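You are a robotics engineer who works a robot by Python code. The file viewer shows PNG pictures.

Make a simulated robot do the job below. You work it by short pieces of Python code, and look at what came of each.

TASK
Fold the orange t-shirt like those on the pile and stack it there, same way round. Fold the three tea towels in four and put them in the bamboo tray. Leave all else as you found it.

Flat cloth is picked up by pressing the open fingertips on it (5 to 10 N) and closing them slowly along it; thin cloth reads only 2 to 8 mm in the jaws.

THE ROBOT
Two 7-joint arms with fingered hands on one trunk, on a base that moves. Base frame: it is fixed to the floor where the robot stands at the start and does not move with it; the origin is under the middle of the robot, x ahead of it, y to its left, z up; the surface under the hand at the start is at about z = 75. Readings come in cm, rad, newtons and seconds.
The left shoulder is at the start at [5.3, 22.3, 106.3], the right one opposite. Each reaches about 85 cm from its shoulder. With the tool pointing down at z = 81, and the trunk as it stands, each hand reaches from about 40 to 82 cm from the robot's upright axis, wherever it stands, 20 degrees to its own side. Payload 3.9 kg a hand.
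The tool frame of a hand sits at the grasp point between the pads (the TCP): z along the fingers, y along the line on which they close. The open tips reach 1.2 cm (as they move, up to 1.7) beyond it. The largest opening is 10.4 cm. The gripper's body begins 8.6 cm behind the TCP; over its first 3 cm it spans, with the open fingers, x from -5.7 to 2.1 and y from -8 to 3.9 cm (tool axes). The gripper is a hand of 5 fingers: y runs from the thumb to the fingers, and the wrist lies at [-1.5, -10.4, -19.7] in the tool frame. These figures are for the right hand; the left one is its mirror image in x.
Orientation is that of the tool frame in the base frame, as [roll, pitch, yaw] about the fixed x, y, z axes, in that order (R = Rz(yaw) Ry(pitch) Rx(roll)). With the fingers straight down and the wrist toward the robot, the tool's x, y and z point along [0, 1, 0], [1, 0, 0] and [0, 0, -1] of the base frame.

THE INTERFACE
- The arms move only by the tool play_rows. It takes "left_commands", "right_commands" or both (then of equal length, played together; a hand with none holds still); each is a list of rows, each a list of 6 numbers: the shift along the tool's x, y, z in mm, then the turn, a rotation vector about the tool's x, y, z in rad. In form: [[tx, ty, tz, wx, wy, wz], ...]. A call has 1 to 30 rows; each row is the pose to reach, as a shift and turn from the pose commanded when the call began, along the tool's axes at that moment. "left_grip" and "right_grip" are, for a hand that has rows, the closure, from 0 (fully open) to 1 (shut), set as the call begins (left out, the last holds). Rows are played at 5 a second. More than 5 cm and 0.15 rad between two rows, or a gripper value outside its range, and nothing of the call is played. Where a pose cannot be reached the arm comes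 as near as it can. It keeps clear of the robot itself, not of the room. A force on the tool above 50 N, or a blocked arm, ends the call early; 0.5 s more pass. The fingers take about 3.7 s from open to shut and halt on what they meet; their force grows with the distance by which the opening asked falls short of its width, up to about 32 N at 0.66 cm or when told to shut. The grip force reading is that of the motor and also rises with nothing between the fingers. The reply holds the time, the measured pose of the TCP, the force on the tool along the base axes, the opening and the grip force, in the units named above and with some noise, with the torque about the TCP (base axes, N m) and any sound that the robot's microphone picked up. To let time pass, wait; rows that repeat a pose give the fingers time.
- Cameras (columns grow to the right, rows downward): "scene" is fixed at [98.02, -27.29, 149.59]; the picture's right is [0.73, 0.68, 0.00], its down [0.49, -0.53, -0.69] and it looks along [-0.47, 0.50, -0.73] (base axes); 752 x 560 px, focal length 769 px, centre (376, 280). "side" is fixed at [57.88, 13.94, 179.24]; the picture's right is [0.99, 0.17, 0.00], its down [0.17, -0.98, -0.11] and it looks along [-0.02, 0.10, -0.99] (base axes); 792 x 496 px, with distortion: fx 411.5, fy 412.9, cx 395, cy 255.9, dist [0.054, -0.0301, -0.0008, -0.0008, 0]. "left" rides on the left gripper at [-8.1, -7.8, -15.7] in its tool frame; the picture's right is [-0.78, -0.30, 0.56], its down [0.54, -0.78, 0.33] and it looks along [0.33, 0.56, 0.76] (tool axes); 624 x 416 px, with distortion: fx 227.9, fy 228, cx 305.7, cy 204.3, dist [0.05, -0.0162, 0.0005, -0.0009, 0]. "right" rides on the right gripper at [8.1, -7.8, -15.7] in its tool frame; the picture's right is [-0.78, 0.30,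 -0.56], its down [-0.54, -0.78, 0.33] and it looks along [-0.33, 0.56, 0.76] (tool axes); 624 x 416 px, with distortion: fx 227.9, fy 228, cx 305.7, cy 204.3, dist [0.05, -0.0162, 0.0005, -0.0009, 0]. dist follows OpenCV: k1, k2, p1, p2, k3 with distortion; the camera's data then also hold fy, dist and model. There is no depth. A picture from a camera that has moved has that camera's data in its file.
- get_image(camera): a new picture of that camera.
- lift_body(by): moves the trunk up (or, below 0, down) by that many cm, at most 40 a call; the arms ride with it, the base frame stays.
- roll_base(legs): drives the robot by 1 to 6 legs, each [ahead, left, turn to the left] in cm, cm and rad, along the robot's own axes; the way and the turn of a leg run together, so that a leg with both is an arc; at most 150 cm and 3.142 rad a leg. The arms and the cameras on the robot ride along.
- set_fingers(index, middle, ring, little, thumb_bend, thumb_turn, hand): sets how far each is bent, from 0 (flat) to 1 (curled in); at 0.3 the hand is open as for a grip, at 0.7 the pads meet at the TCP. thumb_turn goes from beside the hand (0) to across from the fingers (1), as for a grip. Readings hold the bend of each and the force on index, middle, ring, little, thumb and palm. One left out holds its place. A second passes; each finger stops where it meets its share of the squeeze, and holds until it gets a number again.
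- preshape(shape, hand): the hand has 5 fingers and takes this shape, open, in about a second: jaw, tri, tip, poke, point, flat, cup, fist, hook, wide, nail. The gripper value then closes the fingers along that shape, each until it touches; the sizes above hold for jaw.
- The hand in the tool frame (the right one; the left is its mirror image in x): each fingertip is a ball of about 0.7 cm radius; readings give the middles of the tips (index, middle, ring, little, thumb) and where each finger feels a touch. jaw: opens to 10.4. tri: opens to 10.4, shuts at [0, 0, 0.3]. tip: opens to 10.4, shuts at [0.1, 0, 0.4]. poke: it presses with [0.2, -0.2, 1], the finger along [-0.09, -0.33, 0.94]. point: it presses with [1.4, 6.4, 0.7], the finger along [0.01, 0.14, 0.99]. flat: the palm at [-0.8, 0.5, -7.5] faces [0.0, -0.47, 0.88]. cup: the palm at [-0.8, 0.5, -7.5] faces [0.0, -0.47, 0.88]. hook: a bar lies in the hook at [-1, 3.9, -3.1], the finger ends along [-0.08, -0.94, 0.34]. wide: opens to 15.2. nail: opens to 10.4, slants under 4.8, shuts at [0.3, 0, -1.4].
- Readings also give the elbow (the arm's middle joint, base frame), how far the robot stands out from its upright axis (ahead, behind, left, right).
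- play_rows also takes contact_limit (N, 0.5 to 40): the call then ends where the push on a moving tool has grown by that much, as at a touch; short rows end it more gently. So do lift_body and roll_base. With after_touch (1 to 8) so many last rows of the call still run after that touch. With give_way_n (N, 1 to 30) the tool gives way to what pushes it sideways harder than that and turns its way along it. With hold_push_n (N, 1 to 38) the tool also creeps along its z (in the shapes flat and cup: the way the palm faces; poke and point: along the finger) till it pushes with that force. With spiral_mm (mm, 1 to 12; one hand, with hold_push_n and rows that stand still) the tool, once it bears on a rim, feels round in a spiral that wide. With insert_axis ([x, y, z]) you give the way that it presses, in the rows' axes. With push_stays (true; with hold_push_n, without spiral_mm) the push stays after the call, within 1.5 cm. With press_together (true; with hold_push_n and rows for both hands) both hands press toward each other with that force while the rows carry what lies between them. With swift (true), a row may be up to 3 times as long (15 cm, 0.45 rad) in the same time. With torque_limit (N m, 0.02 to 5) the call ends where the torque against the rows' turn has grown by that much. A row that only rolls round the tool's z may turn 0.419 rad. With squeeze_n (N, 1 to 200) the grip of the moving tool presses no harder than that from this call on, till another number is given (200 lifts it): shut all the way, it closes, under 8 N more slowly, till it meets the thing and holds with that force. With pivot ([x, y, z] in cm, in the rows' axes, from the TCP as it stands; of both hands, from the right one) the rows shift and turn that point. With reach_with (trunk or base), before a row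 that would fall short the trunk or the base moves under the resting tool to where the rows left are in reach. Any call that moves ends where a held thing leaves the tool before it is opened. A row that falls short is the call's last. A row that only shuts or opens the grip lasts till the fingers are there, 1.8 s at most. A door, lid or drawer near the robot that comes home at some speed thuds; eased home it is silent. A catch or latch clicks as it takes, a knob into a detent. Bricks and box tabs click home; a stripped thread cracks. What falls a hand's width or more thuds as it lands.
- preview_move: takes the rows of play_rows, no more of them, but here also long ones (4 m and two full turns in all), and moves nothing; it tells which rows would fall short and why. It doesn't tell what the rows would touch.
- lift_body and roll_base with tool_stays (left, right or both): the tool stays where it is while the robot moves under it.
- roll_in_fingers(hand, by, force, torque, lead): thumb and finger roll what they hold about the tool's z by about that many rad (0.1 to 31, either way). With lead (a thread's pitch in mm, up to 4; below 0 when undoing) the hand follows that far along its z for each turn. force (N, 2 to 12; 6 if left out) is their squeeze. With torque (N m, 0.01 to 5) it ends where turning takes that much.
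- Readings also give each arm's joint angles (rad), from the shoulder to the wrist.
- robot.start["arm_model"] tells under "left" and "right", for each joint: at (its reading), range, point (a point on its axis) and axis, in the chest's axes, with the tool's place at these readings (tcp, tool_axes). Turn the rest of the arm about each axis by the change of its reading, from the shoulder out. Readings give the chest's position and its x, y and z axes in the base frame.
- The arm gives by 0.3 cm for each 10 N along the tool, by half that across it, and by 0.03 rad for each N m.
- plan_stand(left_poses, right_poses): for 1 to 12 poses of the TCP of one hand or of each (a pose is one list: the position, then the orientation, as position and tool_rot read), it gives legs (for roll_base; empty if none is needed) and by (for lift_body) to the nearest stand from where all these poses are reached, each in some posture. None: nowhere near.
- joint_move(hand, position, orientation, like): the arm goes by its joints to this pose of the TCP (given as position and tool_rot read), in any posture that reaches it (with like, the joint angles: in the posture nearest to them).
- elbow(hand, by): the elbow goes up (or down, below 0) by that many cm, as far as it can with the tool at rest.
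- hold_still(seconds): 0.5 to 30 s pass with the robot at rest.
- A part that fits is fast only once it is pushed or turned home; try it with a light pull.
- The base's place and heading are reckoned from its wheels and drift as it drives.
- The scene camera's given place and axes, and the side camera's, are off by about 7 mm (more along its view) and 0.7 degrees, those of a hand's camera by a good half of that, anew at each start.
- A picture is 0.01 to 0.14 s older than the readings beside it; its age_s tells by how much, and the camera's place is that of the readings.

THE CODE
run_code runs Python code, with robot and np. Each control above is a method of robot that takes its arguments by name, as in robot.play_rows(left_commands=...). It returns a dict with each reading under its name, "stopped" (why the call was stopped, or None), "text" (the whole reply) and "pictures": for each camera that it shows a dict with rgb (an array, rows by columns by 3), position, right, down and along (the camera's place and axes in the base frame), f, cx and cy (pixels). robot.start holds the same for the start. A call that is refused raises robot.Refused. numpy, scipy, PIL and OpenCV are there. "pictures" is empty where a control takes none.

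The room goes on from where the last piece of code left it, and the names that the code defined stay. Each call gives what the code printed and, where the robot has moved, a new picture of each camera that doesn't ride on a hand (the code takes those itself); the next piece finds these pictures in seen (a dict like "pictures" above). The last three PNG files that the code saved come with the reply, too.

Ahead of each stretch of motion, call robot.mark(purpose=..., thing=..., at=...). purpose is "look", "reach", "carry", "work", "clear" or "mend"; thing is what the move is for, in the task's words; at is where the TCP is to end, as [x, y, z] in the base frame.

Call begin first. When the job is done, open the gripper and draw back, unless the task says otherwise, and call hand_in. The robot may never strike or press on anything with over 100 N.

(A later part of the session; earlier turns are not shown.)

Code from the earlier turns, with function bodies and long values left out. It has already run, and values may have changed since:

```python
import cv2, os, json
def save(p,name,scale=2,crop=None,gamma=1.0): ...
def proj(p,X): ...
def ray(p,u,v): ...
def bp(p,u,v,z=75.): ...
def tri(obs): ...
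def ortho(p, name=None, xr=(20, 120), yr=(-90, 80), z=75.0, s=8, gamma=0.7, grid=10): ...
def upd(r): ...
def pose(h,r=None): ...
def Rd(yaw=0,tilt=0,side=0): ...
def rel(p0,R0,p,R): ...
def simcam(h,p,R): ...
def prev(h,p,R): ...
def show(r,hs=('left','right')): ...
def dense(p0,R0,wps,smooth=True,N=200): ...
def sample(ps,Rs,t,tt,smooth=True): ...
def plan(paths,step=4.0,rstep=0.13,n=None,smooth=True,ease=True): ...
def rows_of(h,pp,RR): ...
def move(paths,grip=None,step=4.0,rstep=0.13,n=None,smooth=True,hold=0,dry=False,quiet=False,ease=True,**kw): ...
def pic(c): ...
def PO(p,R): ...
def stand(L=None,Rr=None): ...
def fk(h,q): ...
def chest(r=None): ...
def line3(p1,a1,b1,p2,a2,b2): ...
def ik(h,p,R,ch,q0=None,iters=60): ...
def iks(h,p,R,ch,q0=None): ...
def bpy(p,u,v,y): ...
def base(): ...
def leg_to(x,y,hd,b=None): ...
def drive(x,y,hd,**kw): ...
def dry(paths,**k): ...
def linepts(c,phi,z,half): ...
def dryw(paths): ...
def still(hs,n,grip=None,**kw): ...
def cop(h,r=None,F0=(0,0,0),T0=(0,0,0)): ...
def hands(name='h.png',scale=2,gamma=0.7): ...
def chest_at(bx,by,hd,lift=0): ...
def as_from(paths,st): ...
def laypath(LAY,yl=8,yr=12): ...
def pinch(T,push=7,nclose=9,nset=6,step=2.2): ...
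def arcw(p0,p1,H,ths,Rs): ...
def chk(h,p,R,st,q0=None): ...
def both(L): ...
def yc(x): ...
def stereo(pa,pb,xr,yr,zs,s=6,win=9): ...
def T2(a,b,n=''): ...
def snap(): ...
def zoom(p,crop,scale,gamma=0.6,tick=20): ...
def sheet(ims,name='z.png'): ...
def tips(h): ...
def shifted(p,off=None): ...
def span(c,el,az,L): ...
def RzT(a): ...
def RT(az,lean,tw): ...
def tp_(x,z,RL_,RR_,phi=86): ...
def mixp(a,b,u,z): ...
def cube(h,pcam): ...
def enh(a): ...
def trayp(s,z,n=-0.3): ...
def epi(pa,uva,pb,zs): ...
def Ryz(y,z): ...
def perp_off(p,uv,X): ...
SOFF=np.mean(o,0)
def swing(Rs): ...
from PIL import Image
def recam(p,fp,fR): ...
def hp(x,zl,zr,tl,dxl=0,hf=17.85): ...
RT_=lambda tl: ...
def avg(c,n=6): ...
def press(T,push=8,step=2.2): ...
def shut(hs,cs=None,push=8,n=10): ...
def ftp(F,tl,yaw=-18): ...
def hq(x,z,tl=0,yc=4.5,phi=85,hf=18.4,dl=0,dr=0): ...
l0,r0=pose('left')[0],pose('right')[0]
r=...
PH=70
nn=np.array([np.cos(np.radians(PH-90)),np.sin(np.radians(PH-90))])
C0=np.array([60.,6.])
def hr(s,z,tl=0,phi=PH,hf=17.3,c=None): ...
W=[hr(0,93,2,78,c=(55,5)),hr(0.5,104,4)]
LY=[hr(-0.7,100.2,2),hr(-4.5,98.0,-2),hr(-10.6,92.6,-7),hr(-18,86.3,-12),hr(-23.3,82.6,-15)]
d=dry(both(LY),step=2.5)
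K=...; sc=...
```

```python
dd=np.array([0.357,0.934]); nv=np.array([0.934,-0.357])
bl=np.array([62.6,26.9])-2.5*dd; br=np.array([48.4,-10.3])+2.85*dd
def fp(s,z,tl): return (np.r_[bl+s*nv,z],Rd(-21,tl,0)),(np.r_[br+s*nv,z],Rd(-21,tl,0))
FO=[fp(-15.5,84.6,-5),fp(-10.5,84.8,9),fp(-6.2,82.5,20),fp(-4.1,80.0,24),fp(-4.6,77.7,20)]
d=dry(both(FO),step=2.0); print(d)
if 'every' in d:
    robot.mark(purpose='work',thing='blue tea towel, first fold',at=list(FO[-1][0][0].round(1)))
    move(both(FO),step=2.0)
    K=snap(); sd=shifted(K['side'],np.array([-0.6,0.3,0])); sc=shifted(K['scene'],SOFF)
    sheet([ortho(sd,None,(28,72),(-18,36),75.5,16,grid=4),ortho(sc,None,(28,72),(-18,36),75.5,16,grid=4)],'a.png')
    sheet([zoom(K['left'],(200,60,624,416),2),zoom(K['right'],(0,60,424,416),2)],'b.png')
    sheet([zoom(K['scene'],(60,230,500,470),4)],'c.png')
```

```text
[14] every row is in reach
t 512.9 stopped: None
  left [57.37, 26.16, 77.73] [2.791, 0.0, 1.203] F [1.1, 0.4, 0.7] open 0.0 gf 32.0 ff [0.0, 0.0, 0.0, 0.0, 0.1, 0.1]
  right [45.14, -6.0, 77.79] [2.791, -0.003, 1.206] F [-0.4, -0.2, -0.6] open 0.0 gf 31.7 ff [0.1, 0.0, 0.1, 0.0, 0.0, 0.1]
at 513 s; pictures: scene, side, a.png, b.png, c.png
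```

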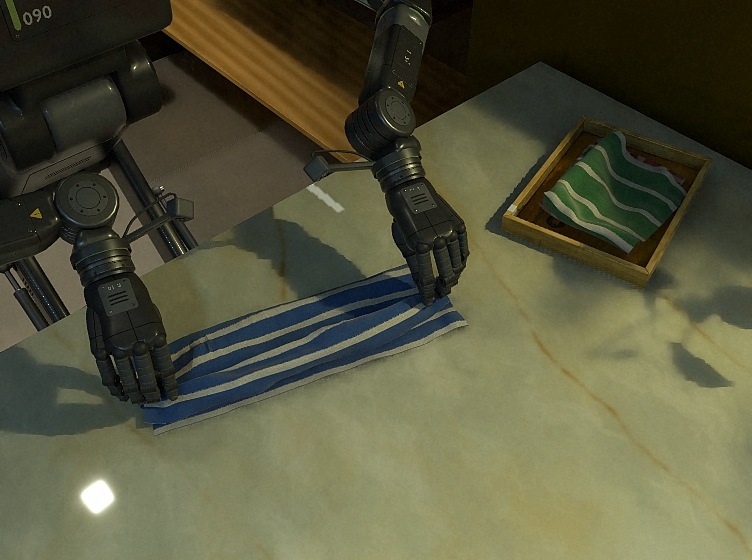

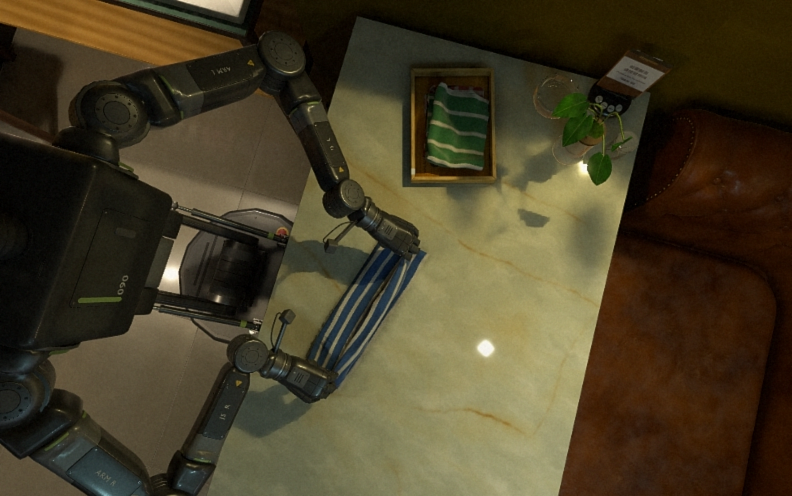

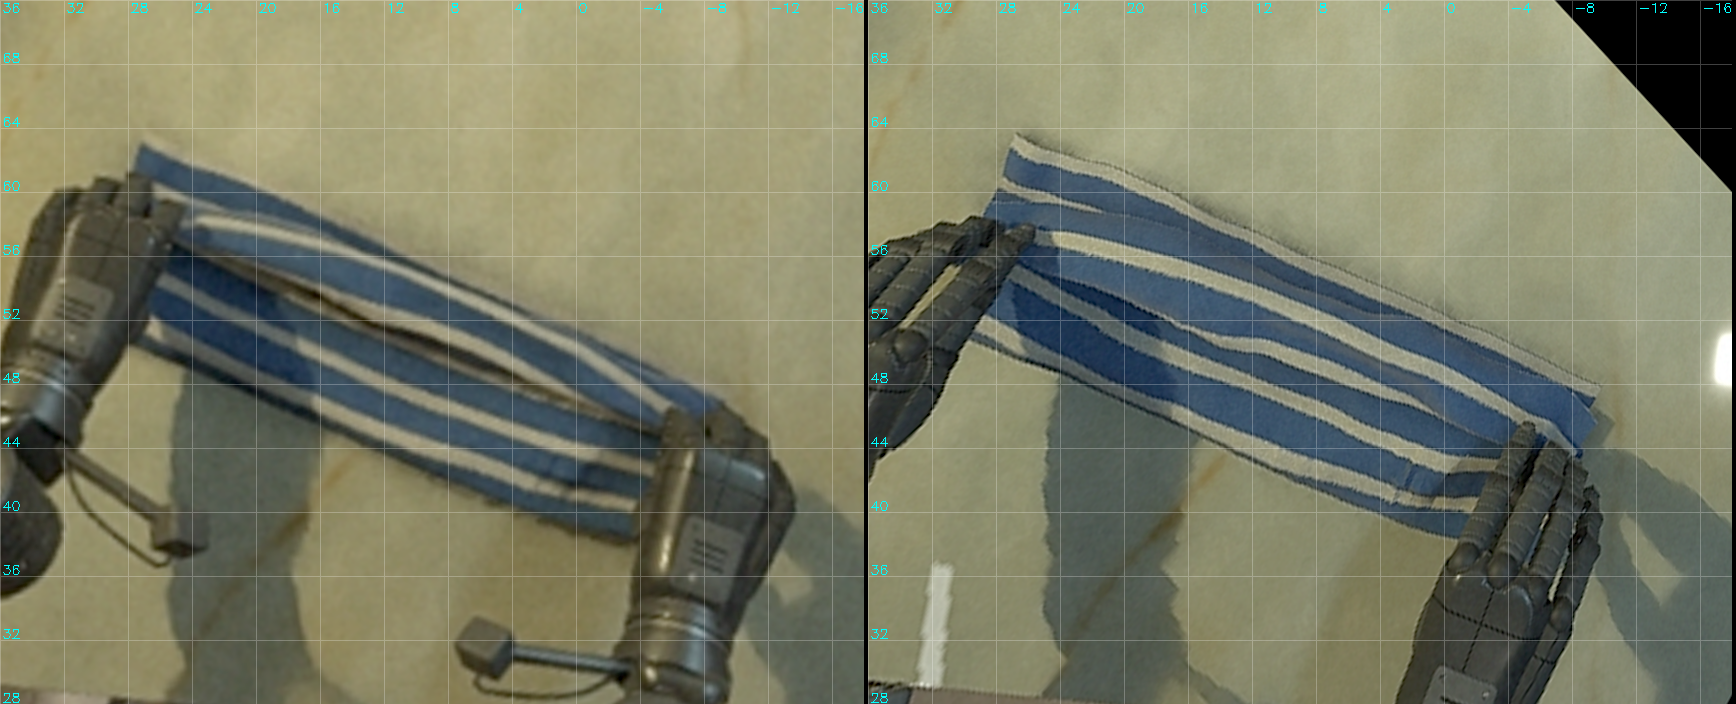

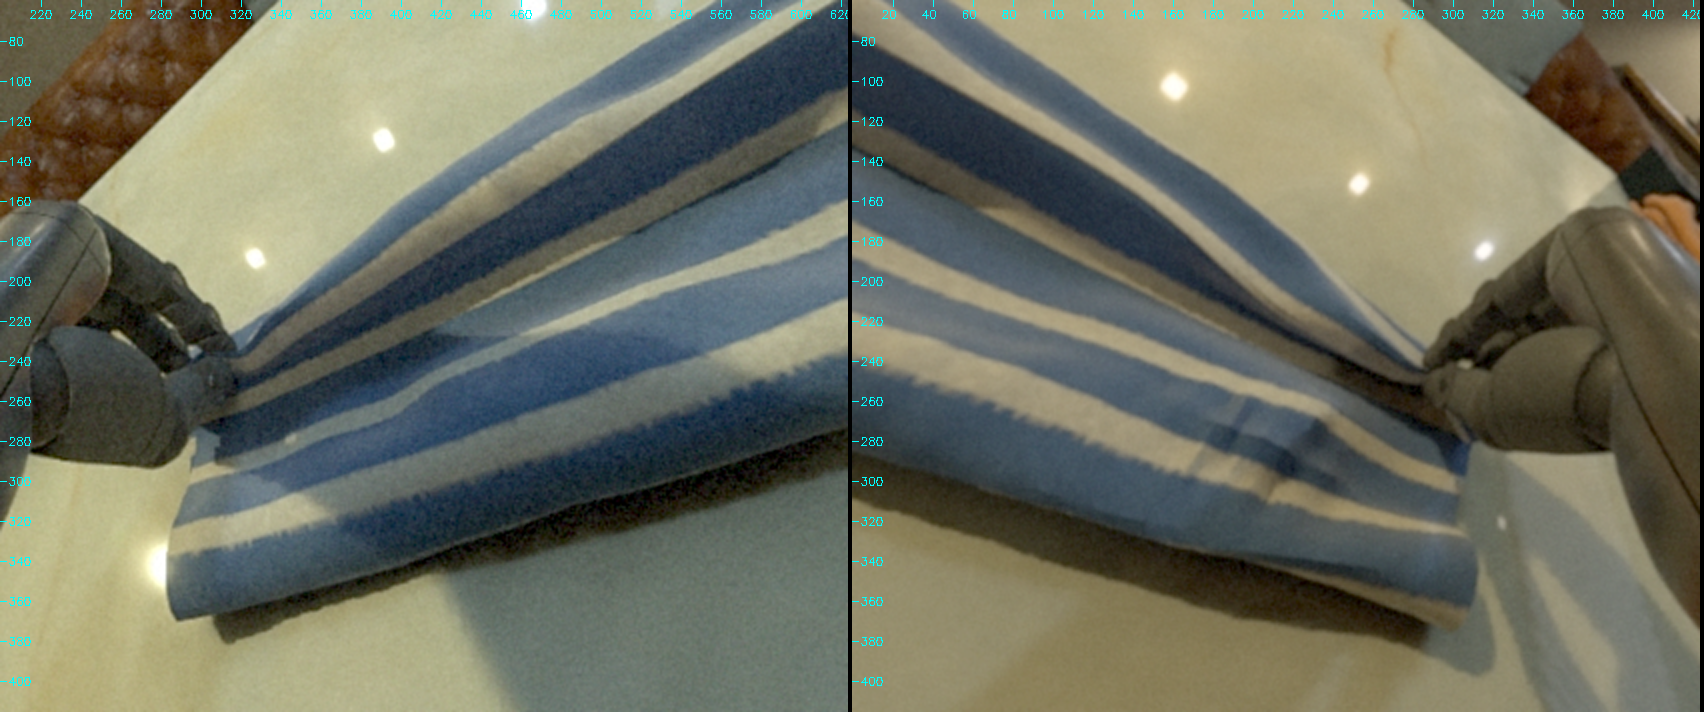

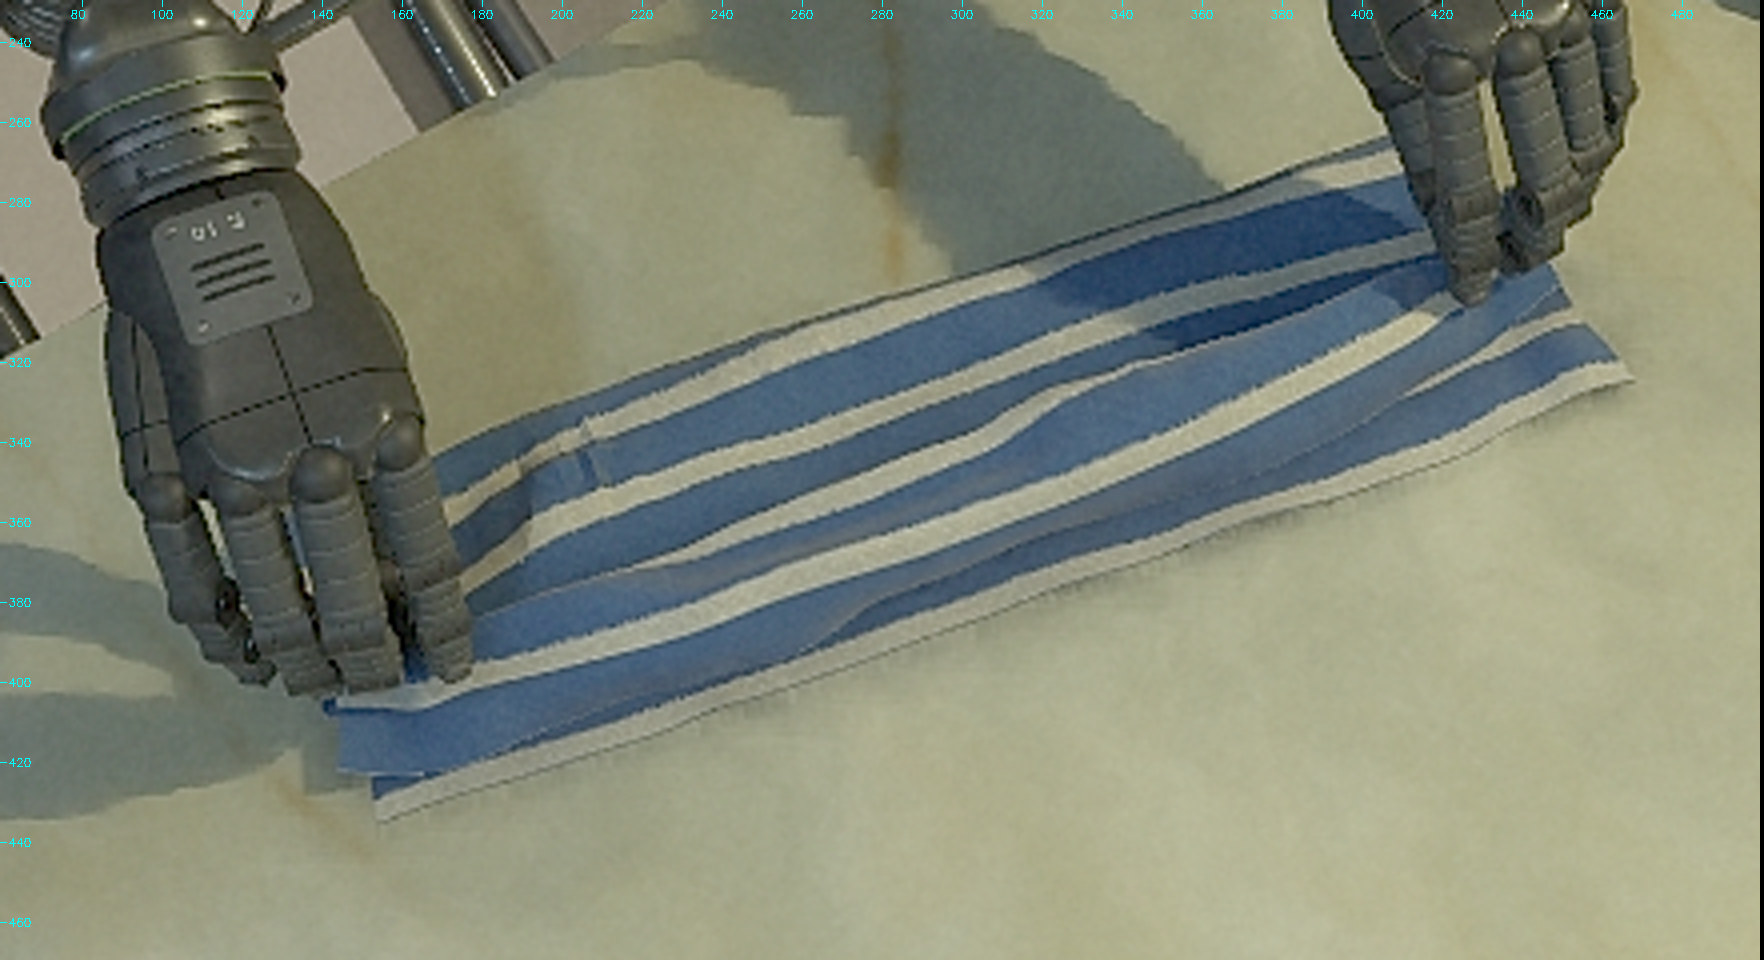

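```python
l0,r0=pose('left')[0],pose('right')[0]
robot.mark(purpose='clear',thing='blue tea towel',at=list((l0+[0,0,9]).round(1)))
move({'left':[(l0+[0,0,0.4],Rd(-21,17,0))],'right':[(r0+[0,0,0.4],Rd(-21,17,0))]},n=2,hold=3,grip={'left':0.7,'right':0.7})
move({'left':[(l0+[0,0,4.5],Rd(-19,13,0)),(l0+[-2,-1,9],Rd(-5,5,0))],'right':[(r0+[0,-0.3,4.5],Rd(-20,13,0)),(r0+[0,-6,11],Rd(-12,5,0))]},step=2.6)
K=snap(); sd=shifted(K['side'],np.array([-0.6,0.3,0])); sc=shifted(K['scene'],SOFF)
sheet([ortho(sd,None,(28,72),(-18,36),75.5,16,grid=4),ortho(sc,None,(28,72),(-18,36),75.5,16,grid=4)],'a.png')
sheet([zoom(K['left'],(200,60,624,416),2),zoom(K['right'],(0,60,424,416),2)],'b.png')
sheet([zoom(K['scene'],(60,230,500,470),4)],'c.png')
```

```text
t 514.0 stopped: None
  left [57.37, 26.19, 78.12] [2.843, 0.005, 1.203] F [0.8, 0.4, 0.4] open 3.21 gf 0.1 ff [0.0, 0.0, 0.0, 0.0, 0.1, 0.0]
  right [45.07, -6.03, 78.19] [2.845, 0.005, 1.205] F [-0.2, -0.4, -0.5] open 3.23 gf 0.0 ff [0.0, 0.1, 0.0, 0.0, 0.0, 0.1]
t 515.7 stopped: None
  left [55.35, 25.06, 86.75] [3.058, -0.007, 1.484] F [0.6, 0.0, 0.0] open 3.17 gf 0.1 ff [0.0, 0.1, 0.1, 0.0, 0.1, 0.0]
  right [45.15, -12.08, 88.79] [3.051, -0.003, 1.356] F [-0.1, 0.3, -0.9] open 3.23 gf 0.0 ff [0.0, 0.1, 0.0, 0.0, 0.0, 0.0]
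at 516 s; pictures: scene, side, a.png, b.png, c.png
```

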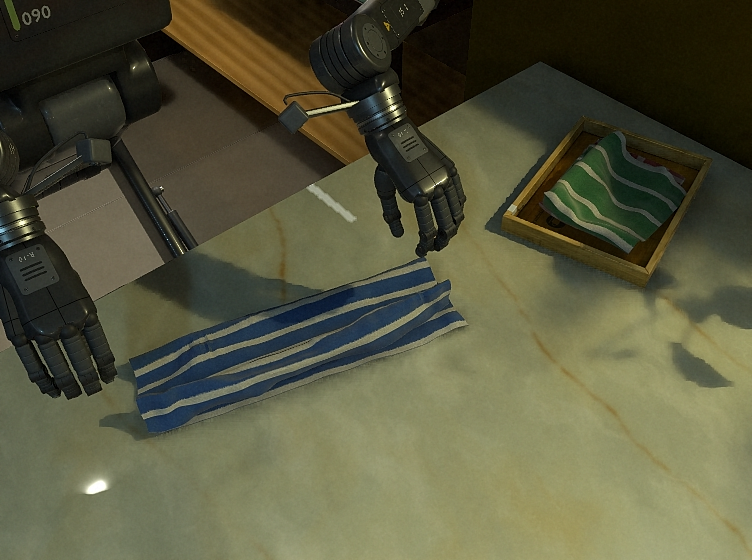

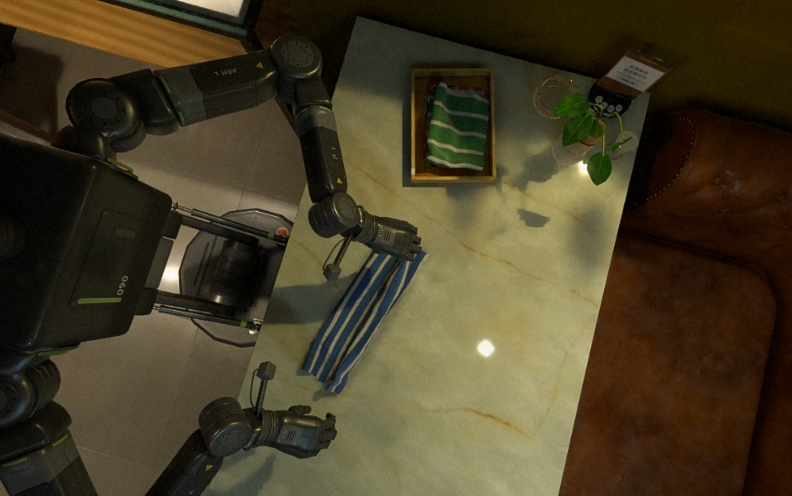

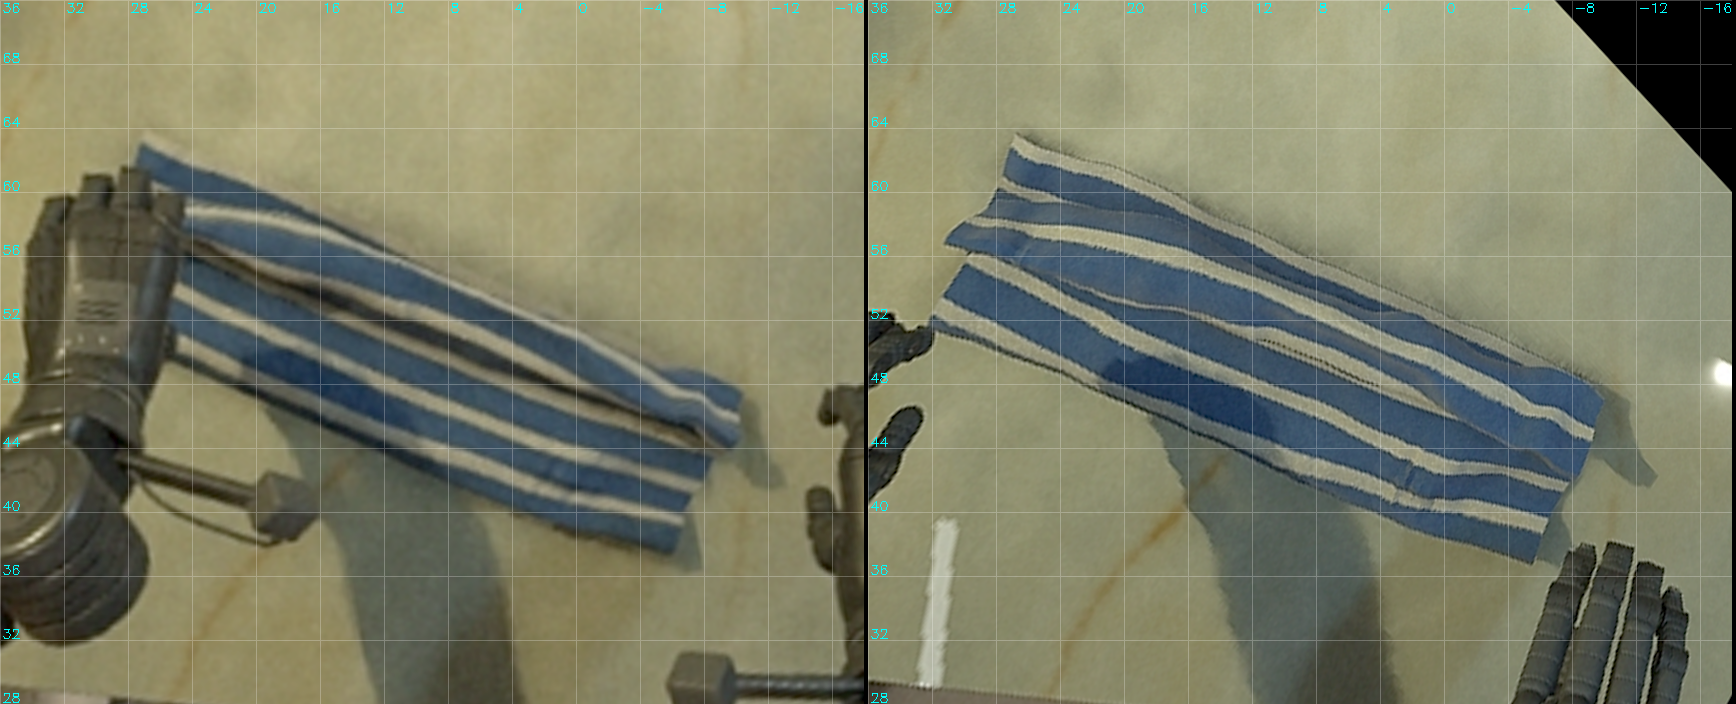

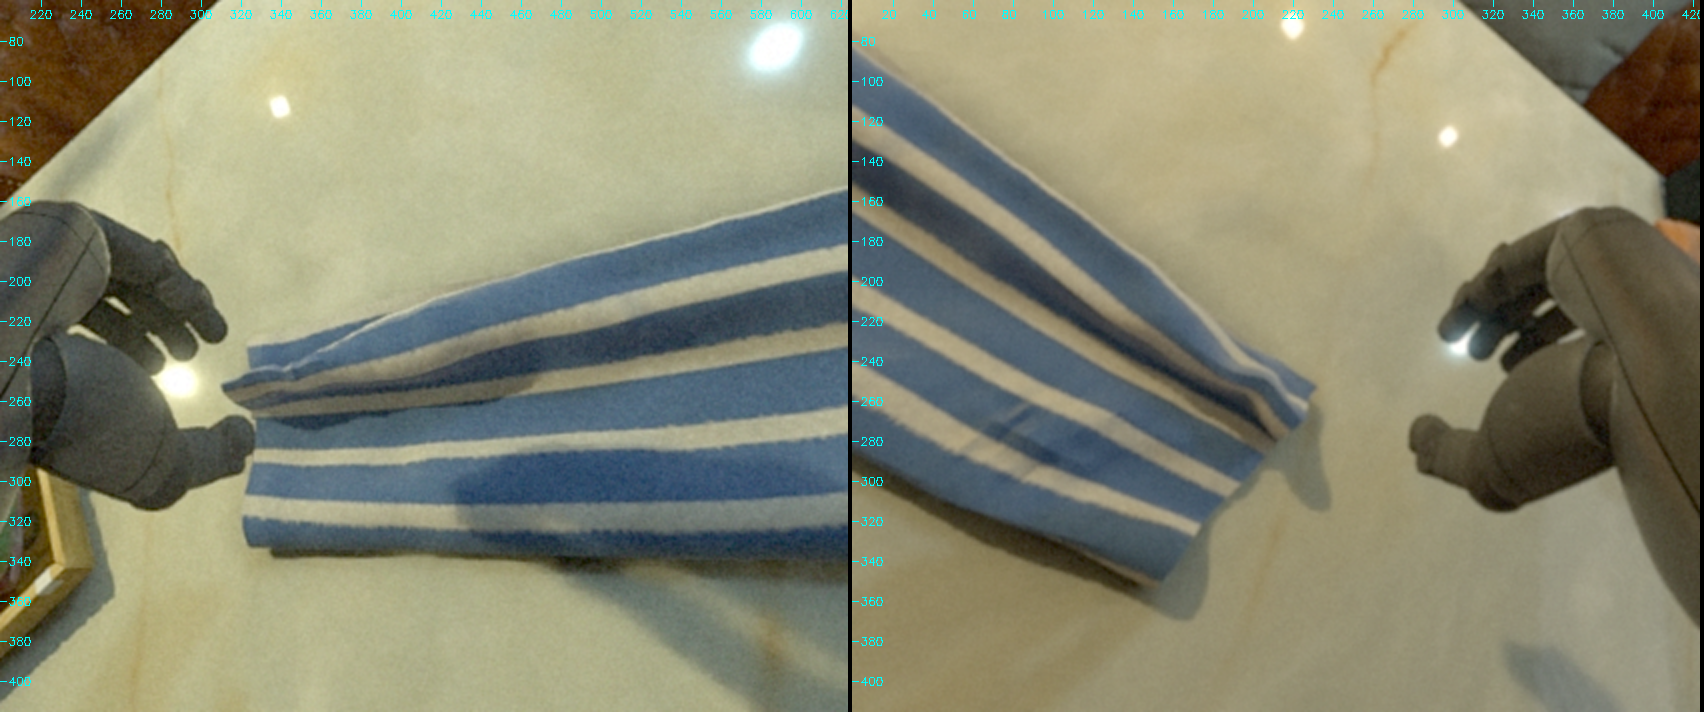

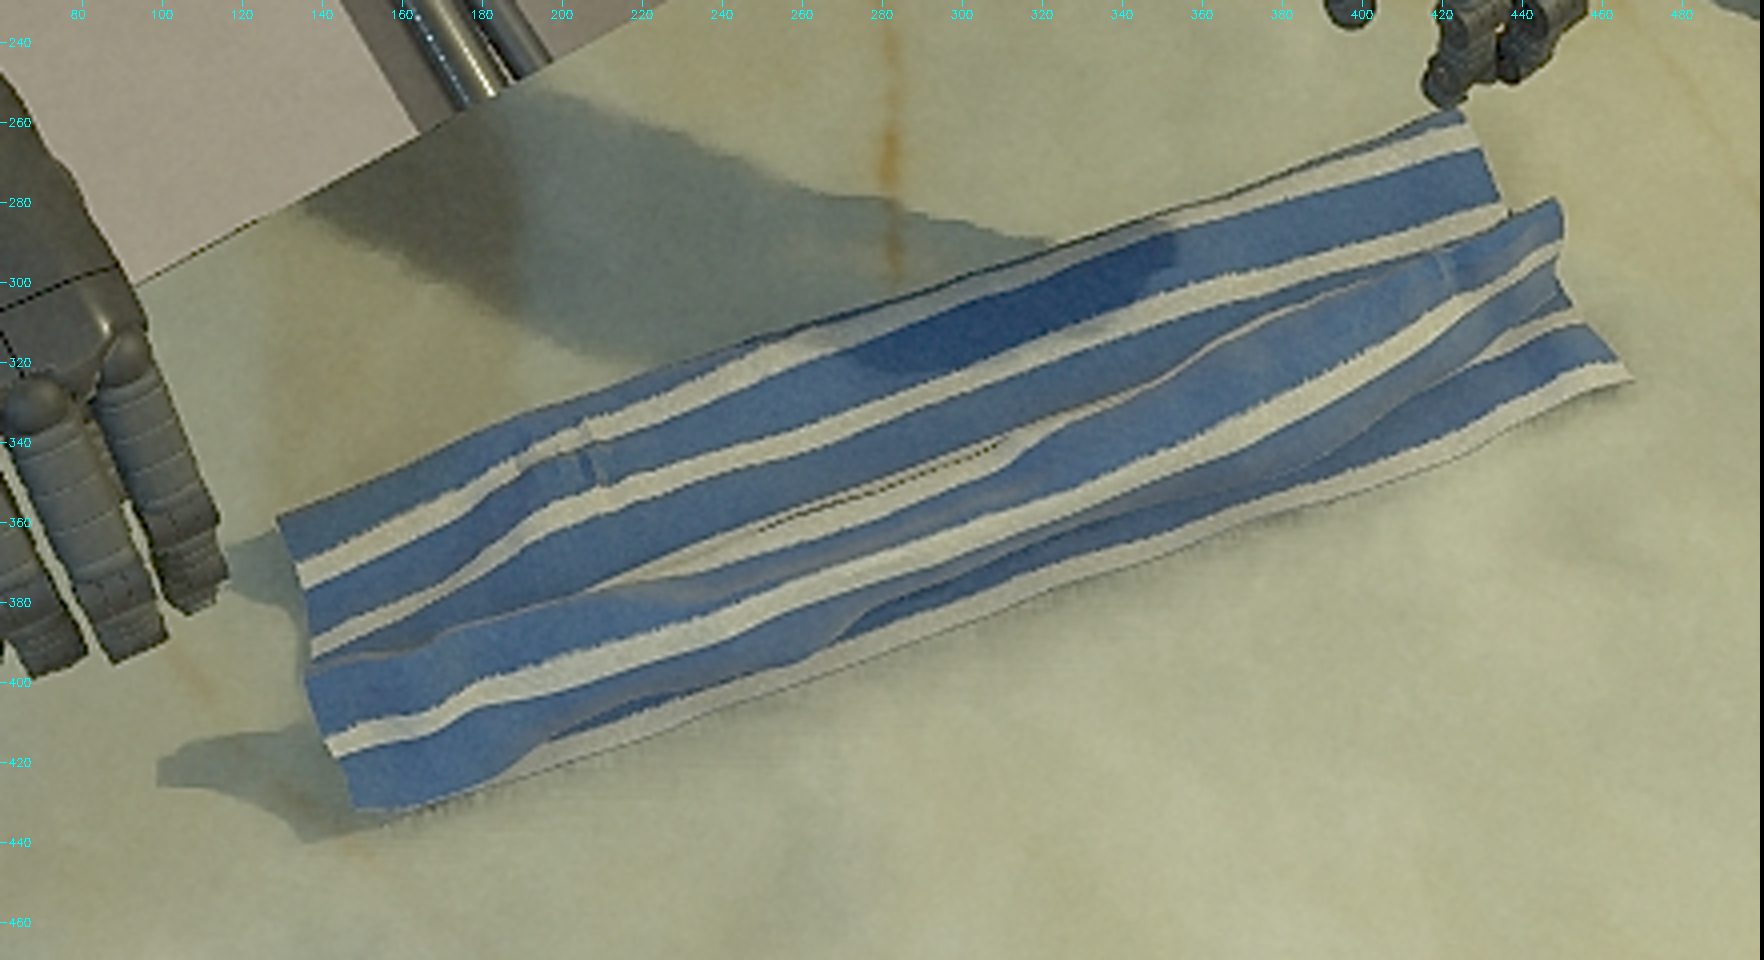

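```python
KL,KR=avg('left',3),avg('right',3); KS=avg('scene',4); sc=shifted(KS,SOFF)
def ortho_s(p,tr,sr,z=75.5,s=30):
    ss=np.arange(sr[1],sr[0],-1/s); ts=np.arange(tr[1],tr[0],-1/s); T_,S_=np.meshgrid(ts,ss)
    XY=W0+T_[...,None]*dd+S_[...,None]*nv
    uv=np.nan_to_num(proj(p,np.concatenate([XY,np.full_like(T_,z)[...,None]],-1)),nan=-10).astype(np.float32)
    im=cv2.remap(p['rgb'],uv[...,0],uv[...,1],cv2.INTER_CUBIC); im=(255*(im/255.)**0.7).astype(np.uint8); ov=im.copy()
    for a in range(sr[0],sr[1]+1,2):
        r=int((sr[1]-a)*s); cv2.line(ov,(0,r),(im.shape[1],r),(255,255,255),1)
    for a in range(tr[0],tr[1]+1,2):
        c=int((tr[1]-a)*s); cv2.line(ov,(c,0),(c,im.shape[0]),(255,255,255),1)
    im=cv2.addWeighted(im,0.78,ov,0.22,0)
    for a in range(sr[0],sr[1]+1,2): cv2.putText(im,str(a),(2,int((sr[1]-a)*s)-2),0,0.45,(0,255,255),1)
    for a in range(tr[0],tr[1]+1,2): cv2.putText(im,str(a),(int((tr[1]-a)*s)+2,12),0,0.45,(0,255,255),1)
    return im
W0=np.array([48.4,-10.3])
Image.fromarray(np.vstack([ortho_s(sc,(-4,44),(-16,4)),np.hstack([ortho_s(KL,(20,44),(-16,4)),ortho_s(KR,(-4,20),(-16,4))])])).save('a.png')
```

```text
at 516 s; pictures: a.png
```

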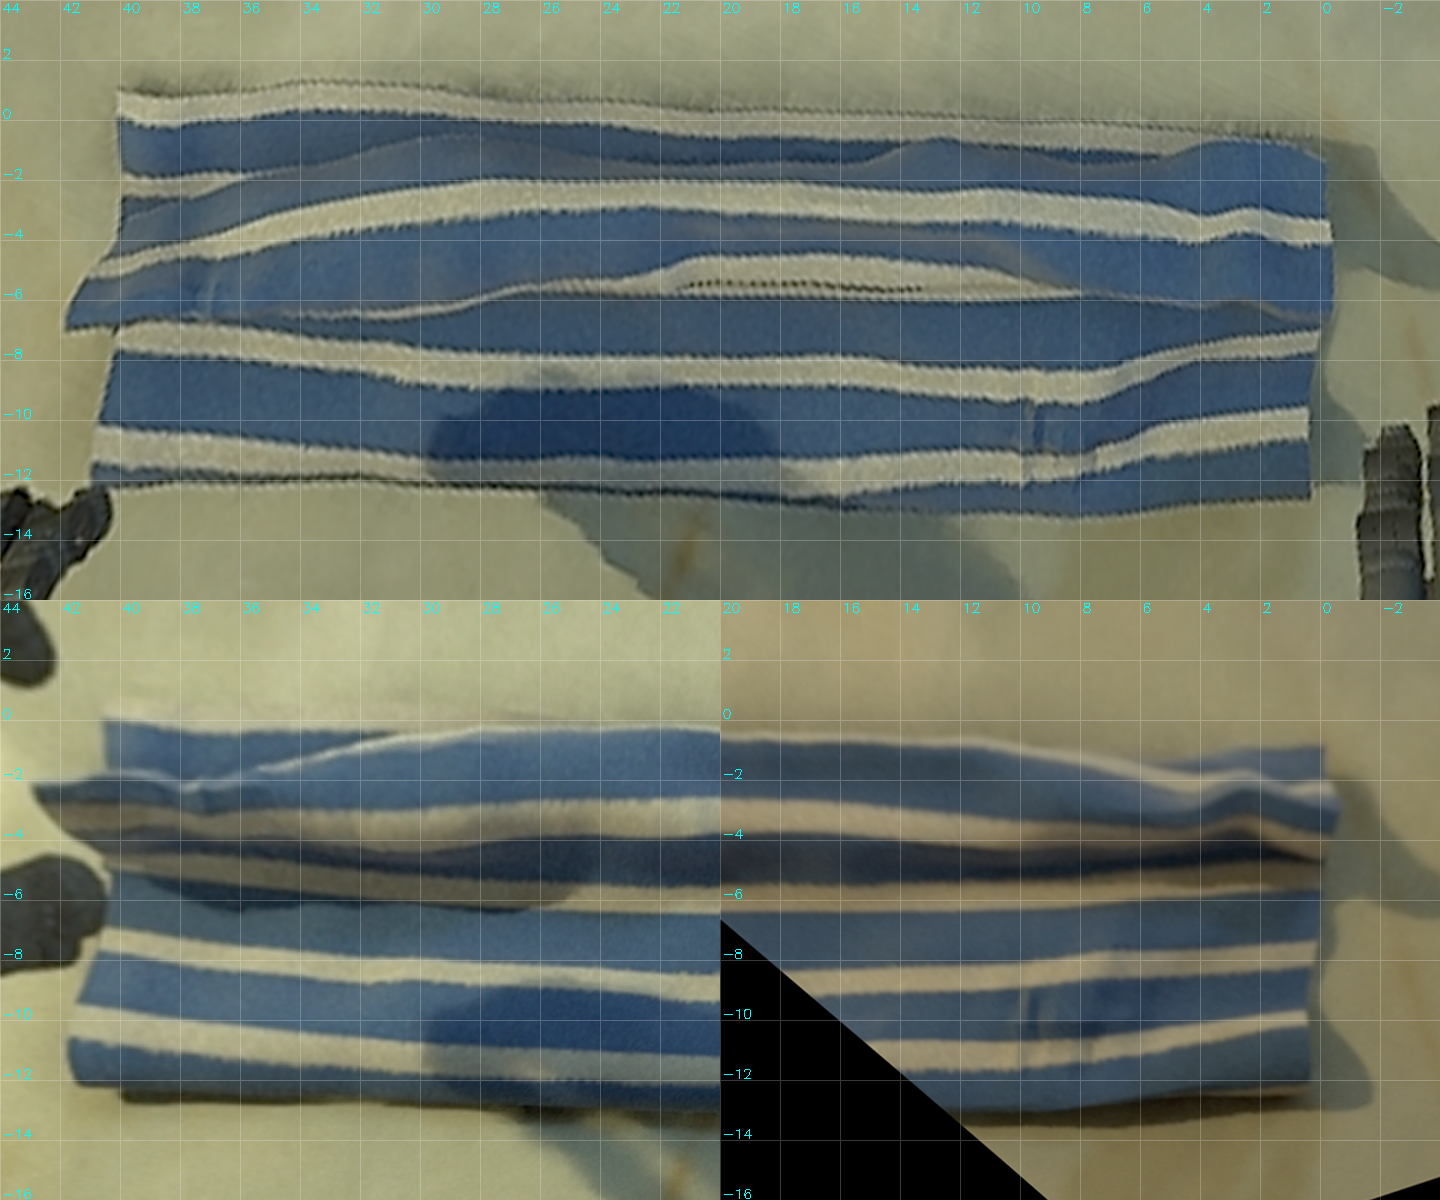

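```python
def sp(t,s,z): return np.r_[W0+t*dd+s*nv,z]
Rs_=Rd(-21,-0.3,0)
P={'left':[(sp(36,-3.6,81),Rs_)],'right':[(sp(2.0,-4.2,82),Rs_)]}
robot.mark(purpose='work',thing='blue tea towel, smooth the ridge out',at=list(sp(35.5,-5,76.4).round(1)))
move(P,grip={'left':0.52,'right':0.63},step=2.6,quiet=True)
cs=press({'left':(sp(35.5,-3.6,77.1),Rs_),'right':(sp(3.0,-4.2,77.1),Rs_)},push=6)
K=snap(); sheet([zoom(K['left'],(220,150,460,350),3.8),zoom(K['right'],(150,150,390,350),3.8)],'a.png')
```

```text
t 519.5 stopped: None
  left [57.74, 24.18, 76.3] [-3.14, 0.0, 1.204] F [0.7, -0.1, 4.7] open 4.96 gf 0.1 ff [0.0, 0.0, 0.1, 0.0, 0.0, 0.1]
  right [45.65, -5.98, 76.31] [3.138, -0.002, 1.206] F [-0.4, -0.8, 5.9] open 3.9 gf 0.1 ff [0.1, 0.0, 0.0, 0.1, 0.1, 0.1]
cop {'left': array([ 0.2,  0.1, -0. ]), 'right': array([-0.3,  2. ,  0. ])}
at 520 s; pictures: scene, side, a.png
```

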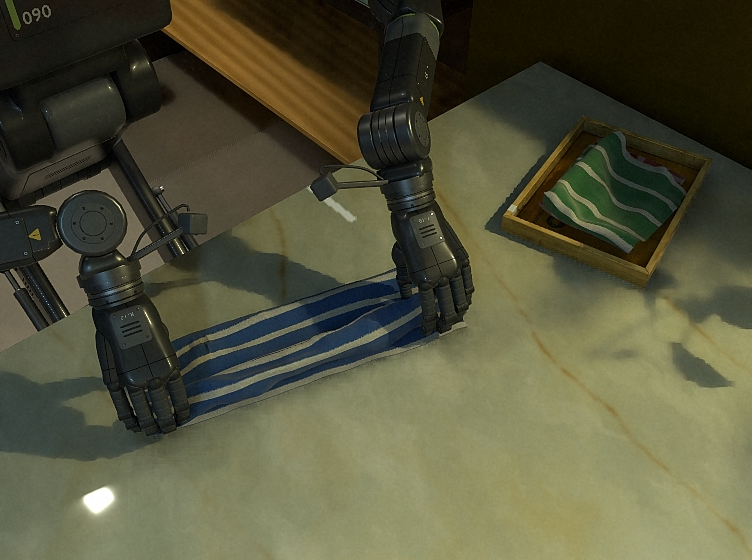

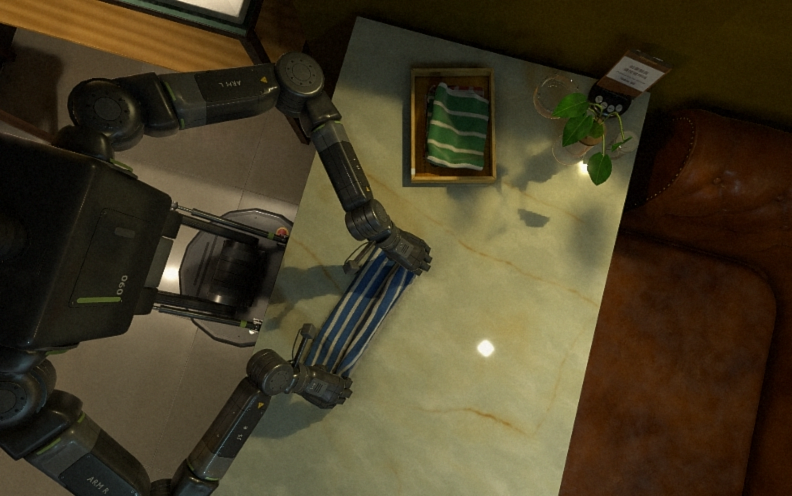

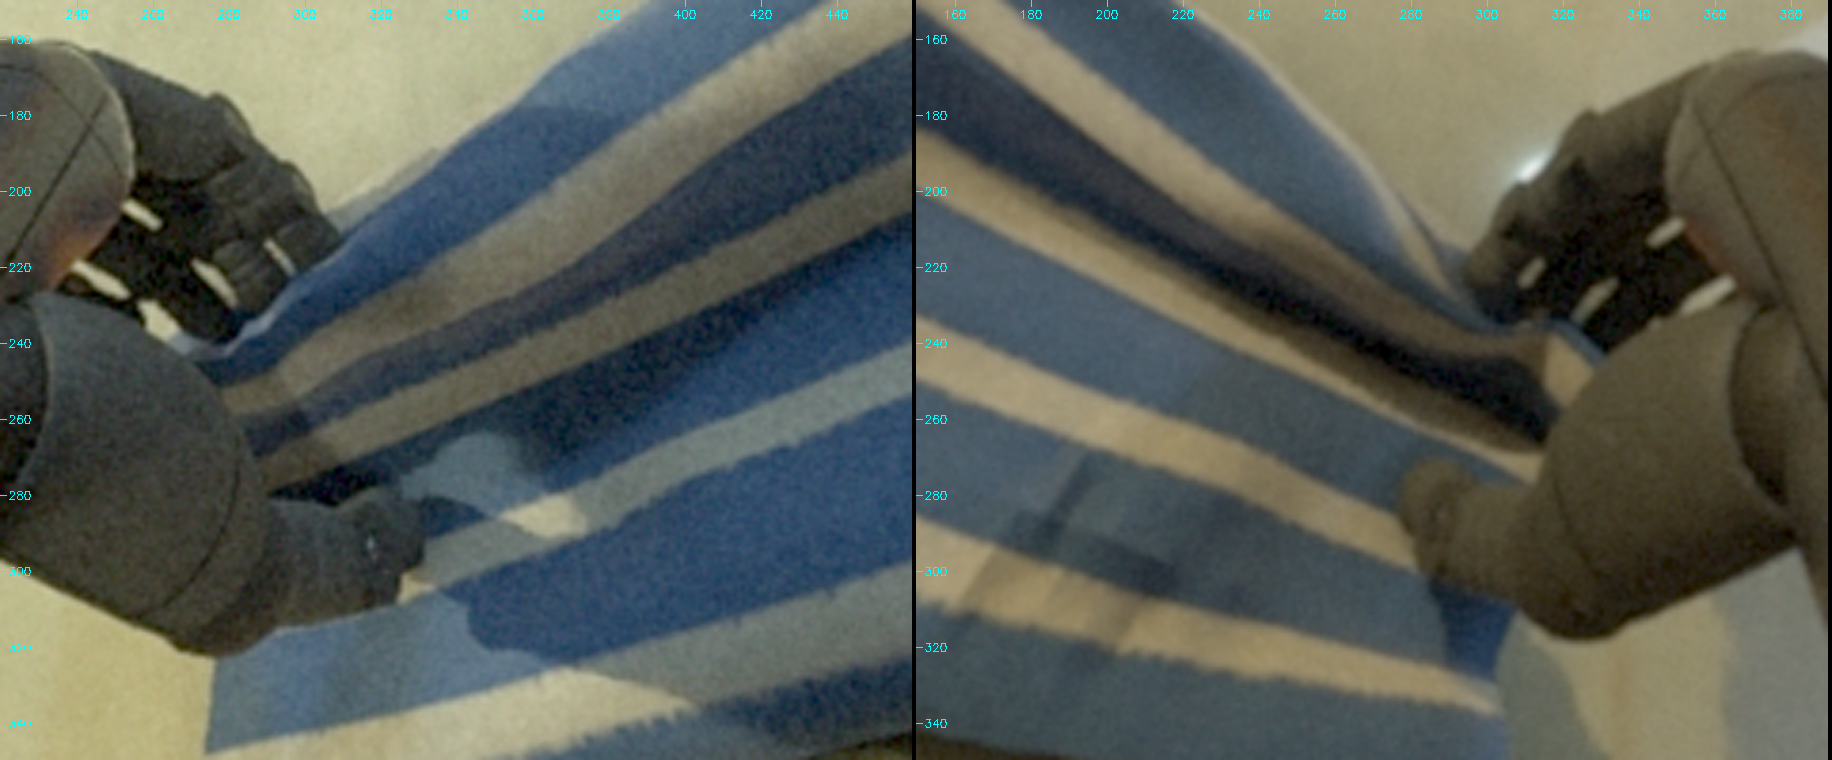

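```python
n=6
Lr=[[0,-14*min(1,(i+1)/5),0,0,0,0] for i in range(n)]
Rr_=[[0,-15*min(1,(i+1)/5),0,-0.008,0,0] for i in range(n)]
r=upd(robot.play_rows(left_commands=Lr,right_commands=Rr_,left_grip=0.25,right_grip=0.33,hold_push_n=6)); show(r)
K=snap(); sc=shifted(K['scene'],SOFF)
sheet([zoom(K['left'],(220,130,480,370),3.4),zoom(K['right'],(130,130,390,370),3.4)],'a.png')
Image.fromarray(ortho_s(sc,(-4,44),(-18,4))).save('b.png')
```

```text
t 521.3 stopped: None
  left [56.53, 24.69, 76.21] [3.142, 0.0, 1.204] F [1.0, -0.5, 5.1] open 2.93 gf 2.7 ff [0.1, 0.0, 0.1, 0.1, 0.0, 0.1]
  right [44.31, -5.44, 76.19] [3.133, -0.004, 1.206] F [0.3, -0.3, 4.5] open 2.7 gf 2.9 ff [0.1, 0.0, 0.0, 0.1, 0.0, 0.0]
at 522 s; pictures: scene, side, a.png, b.png
```

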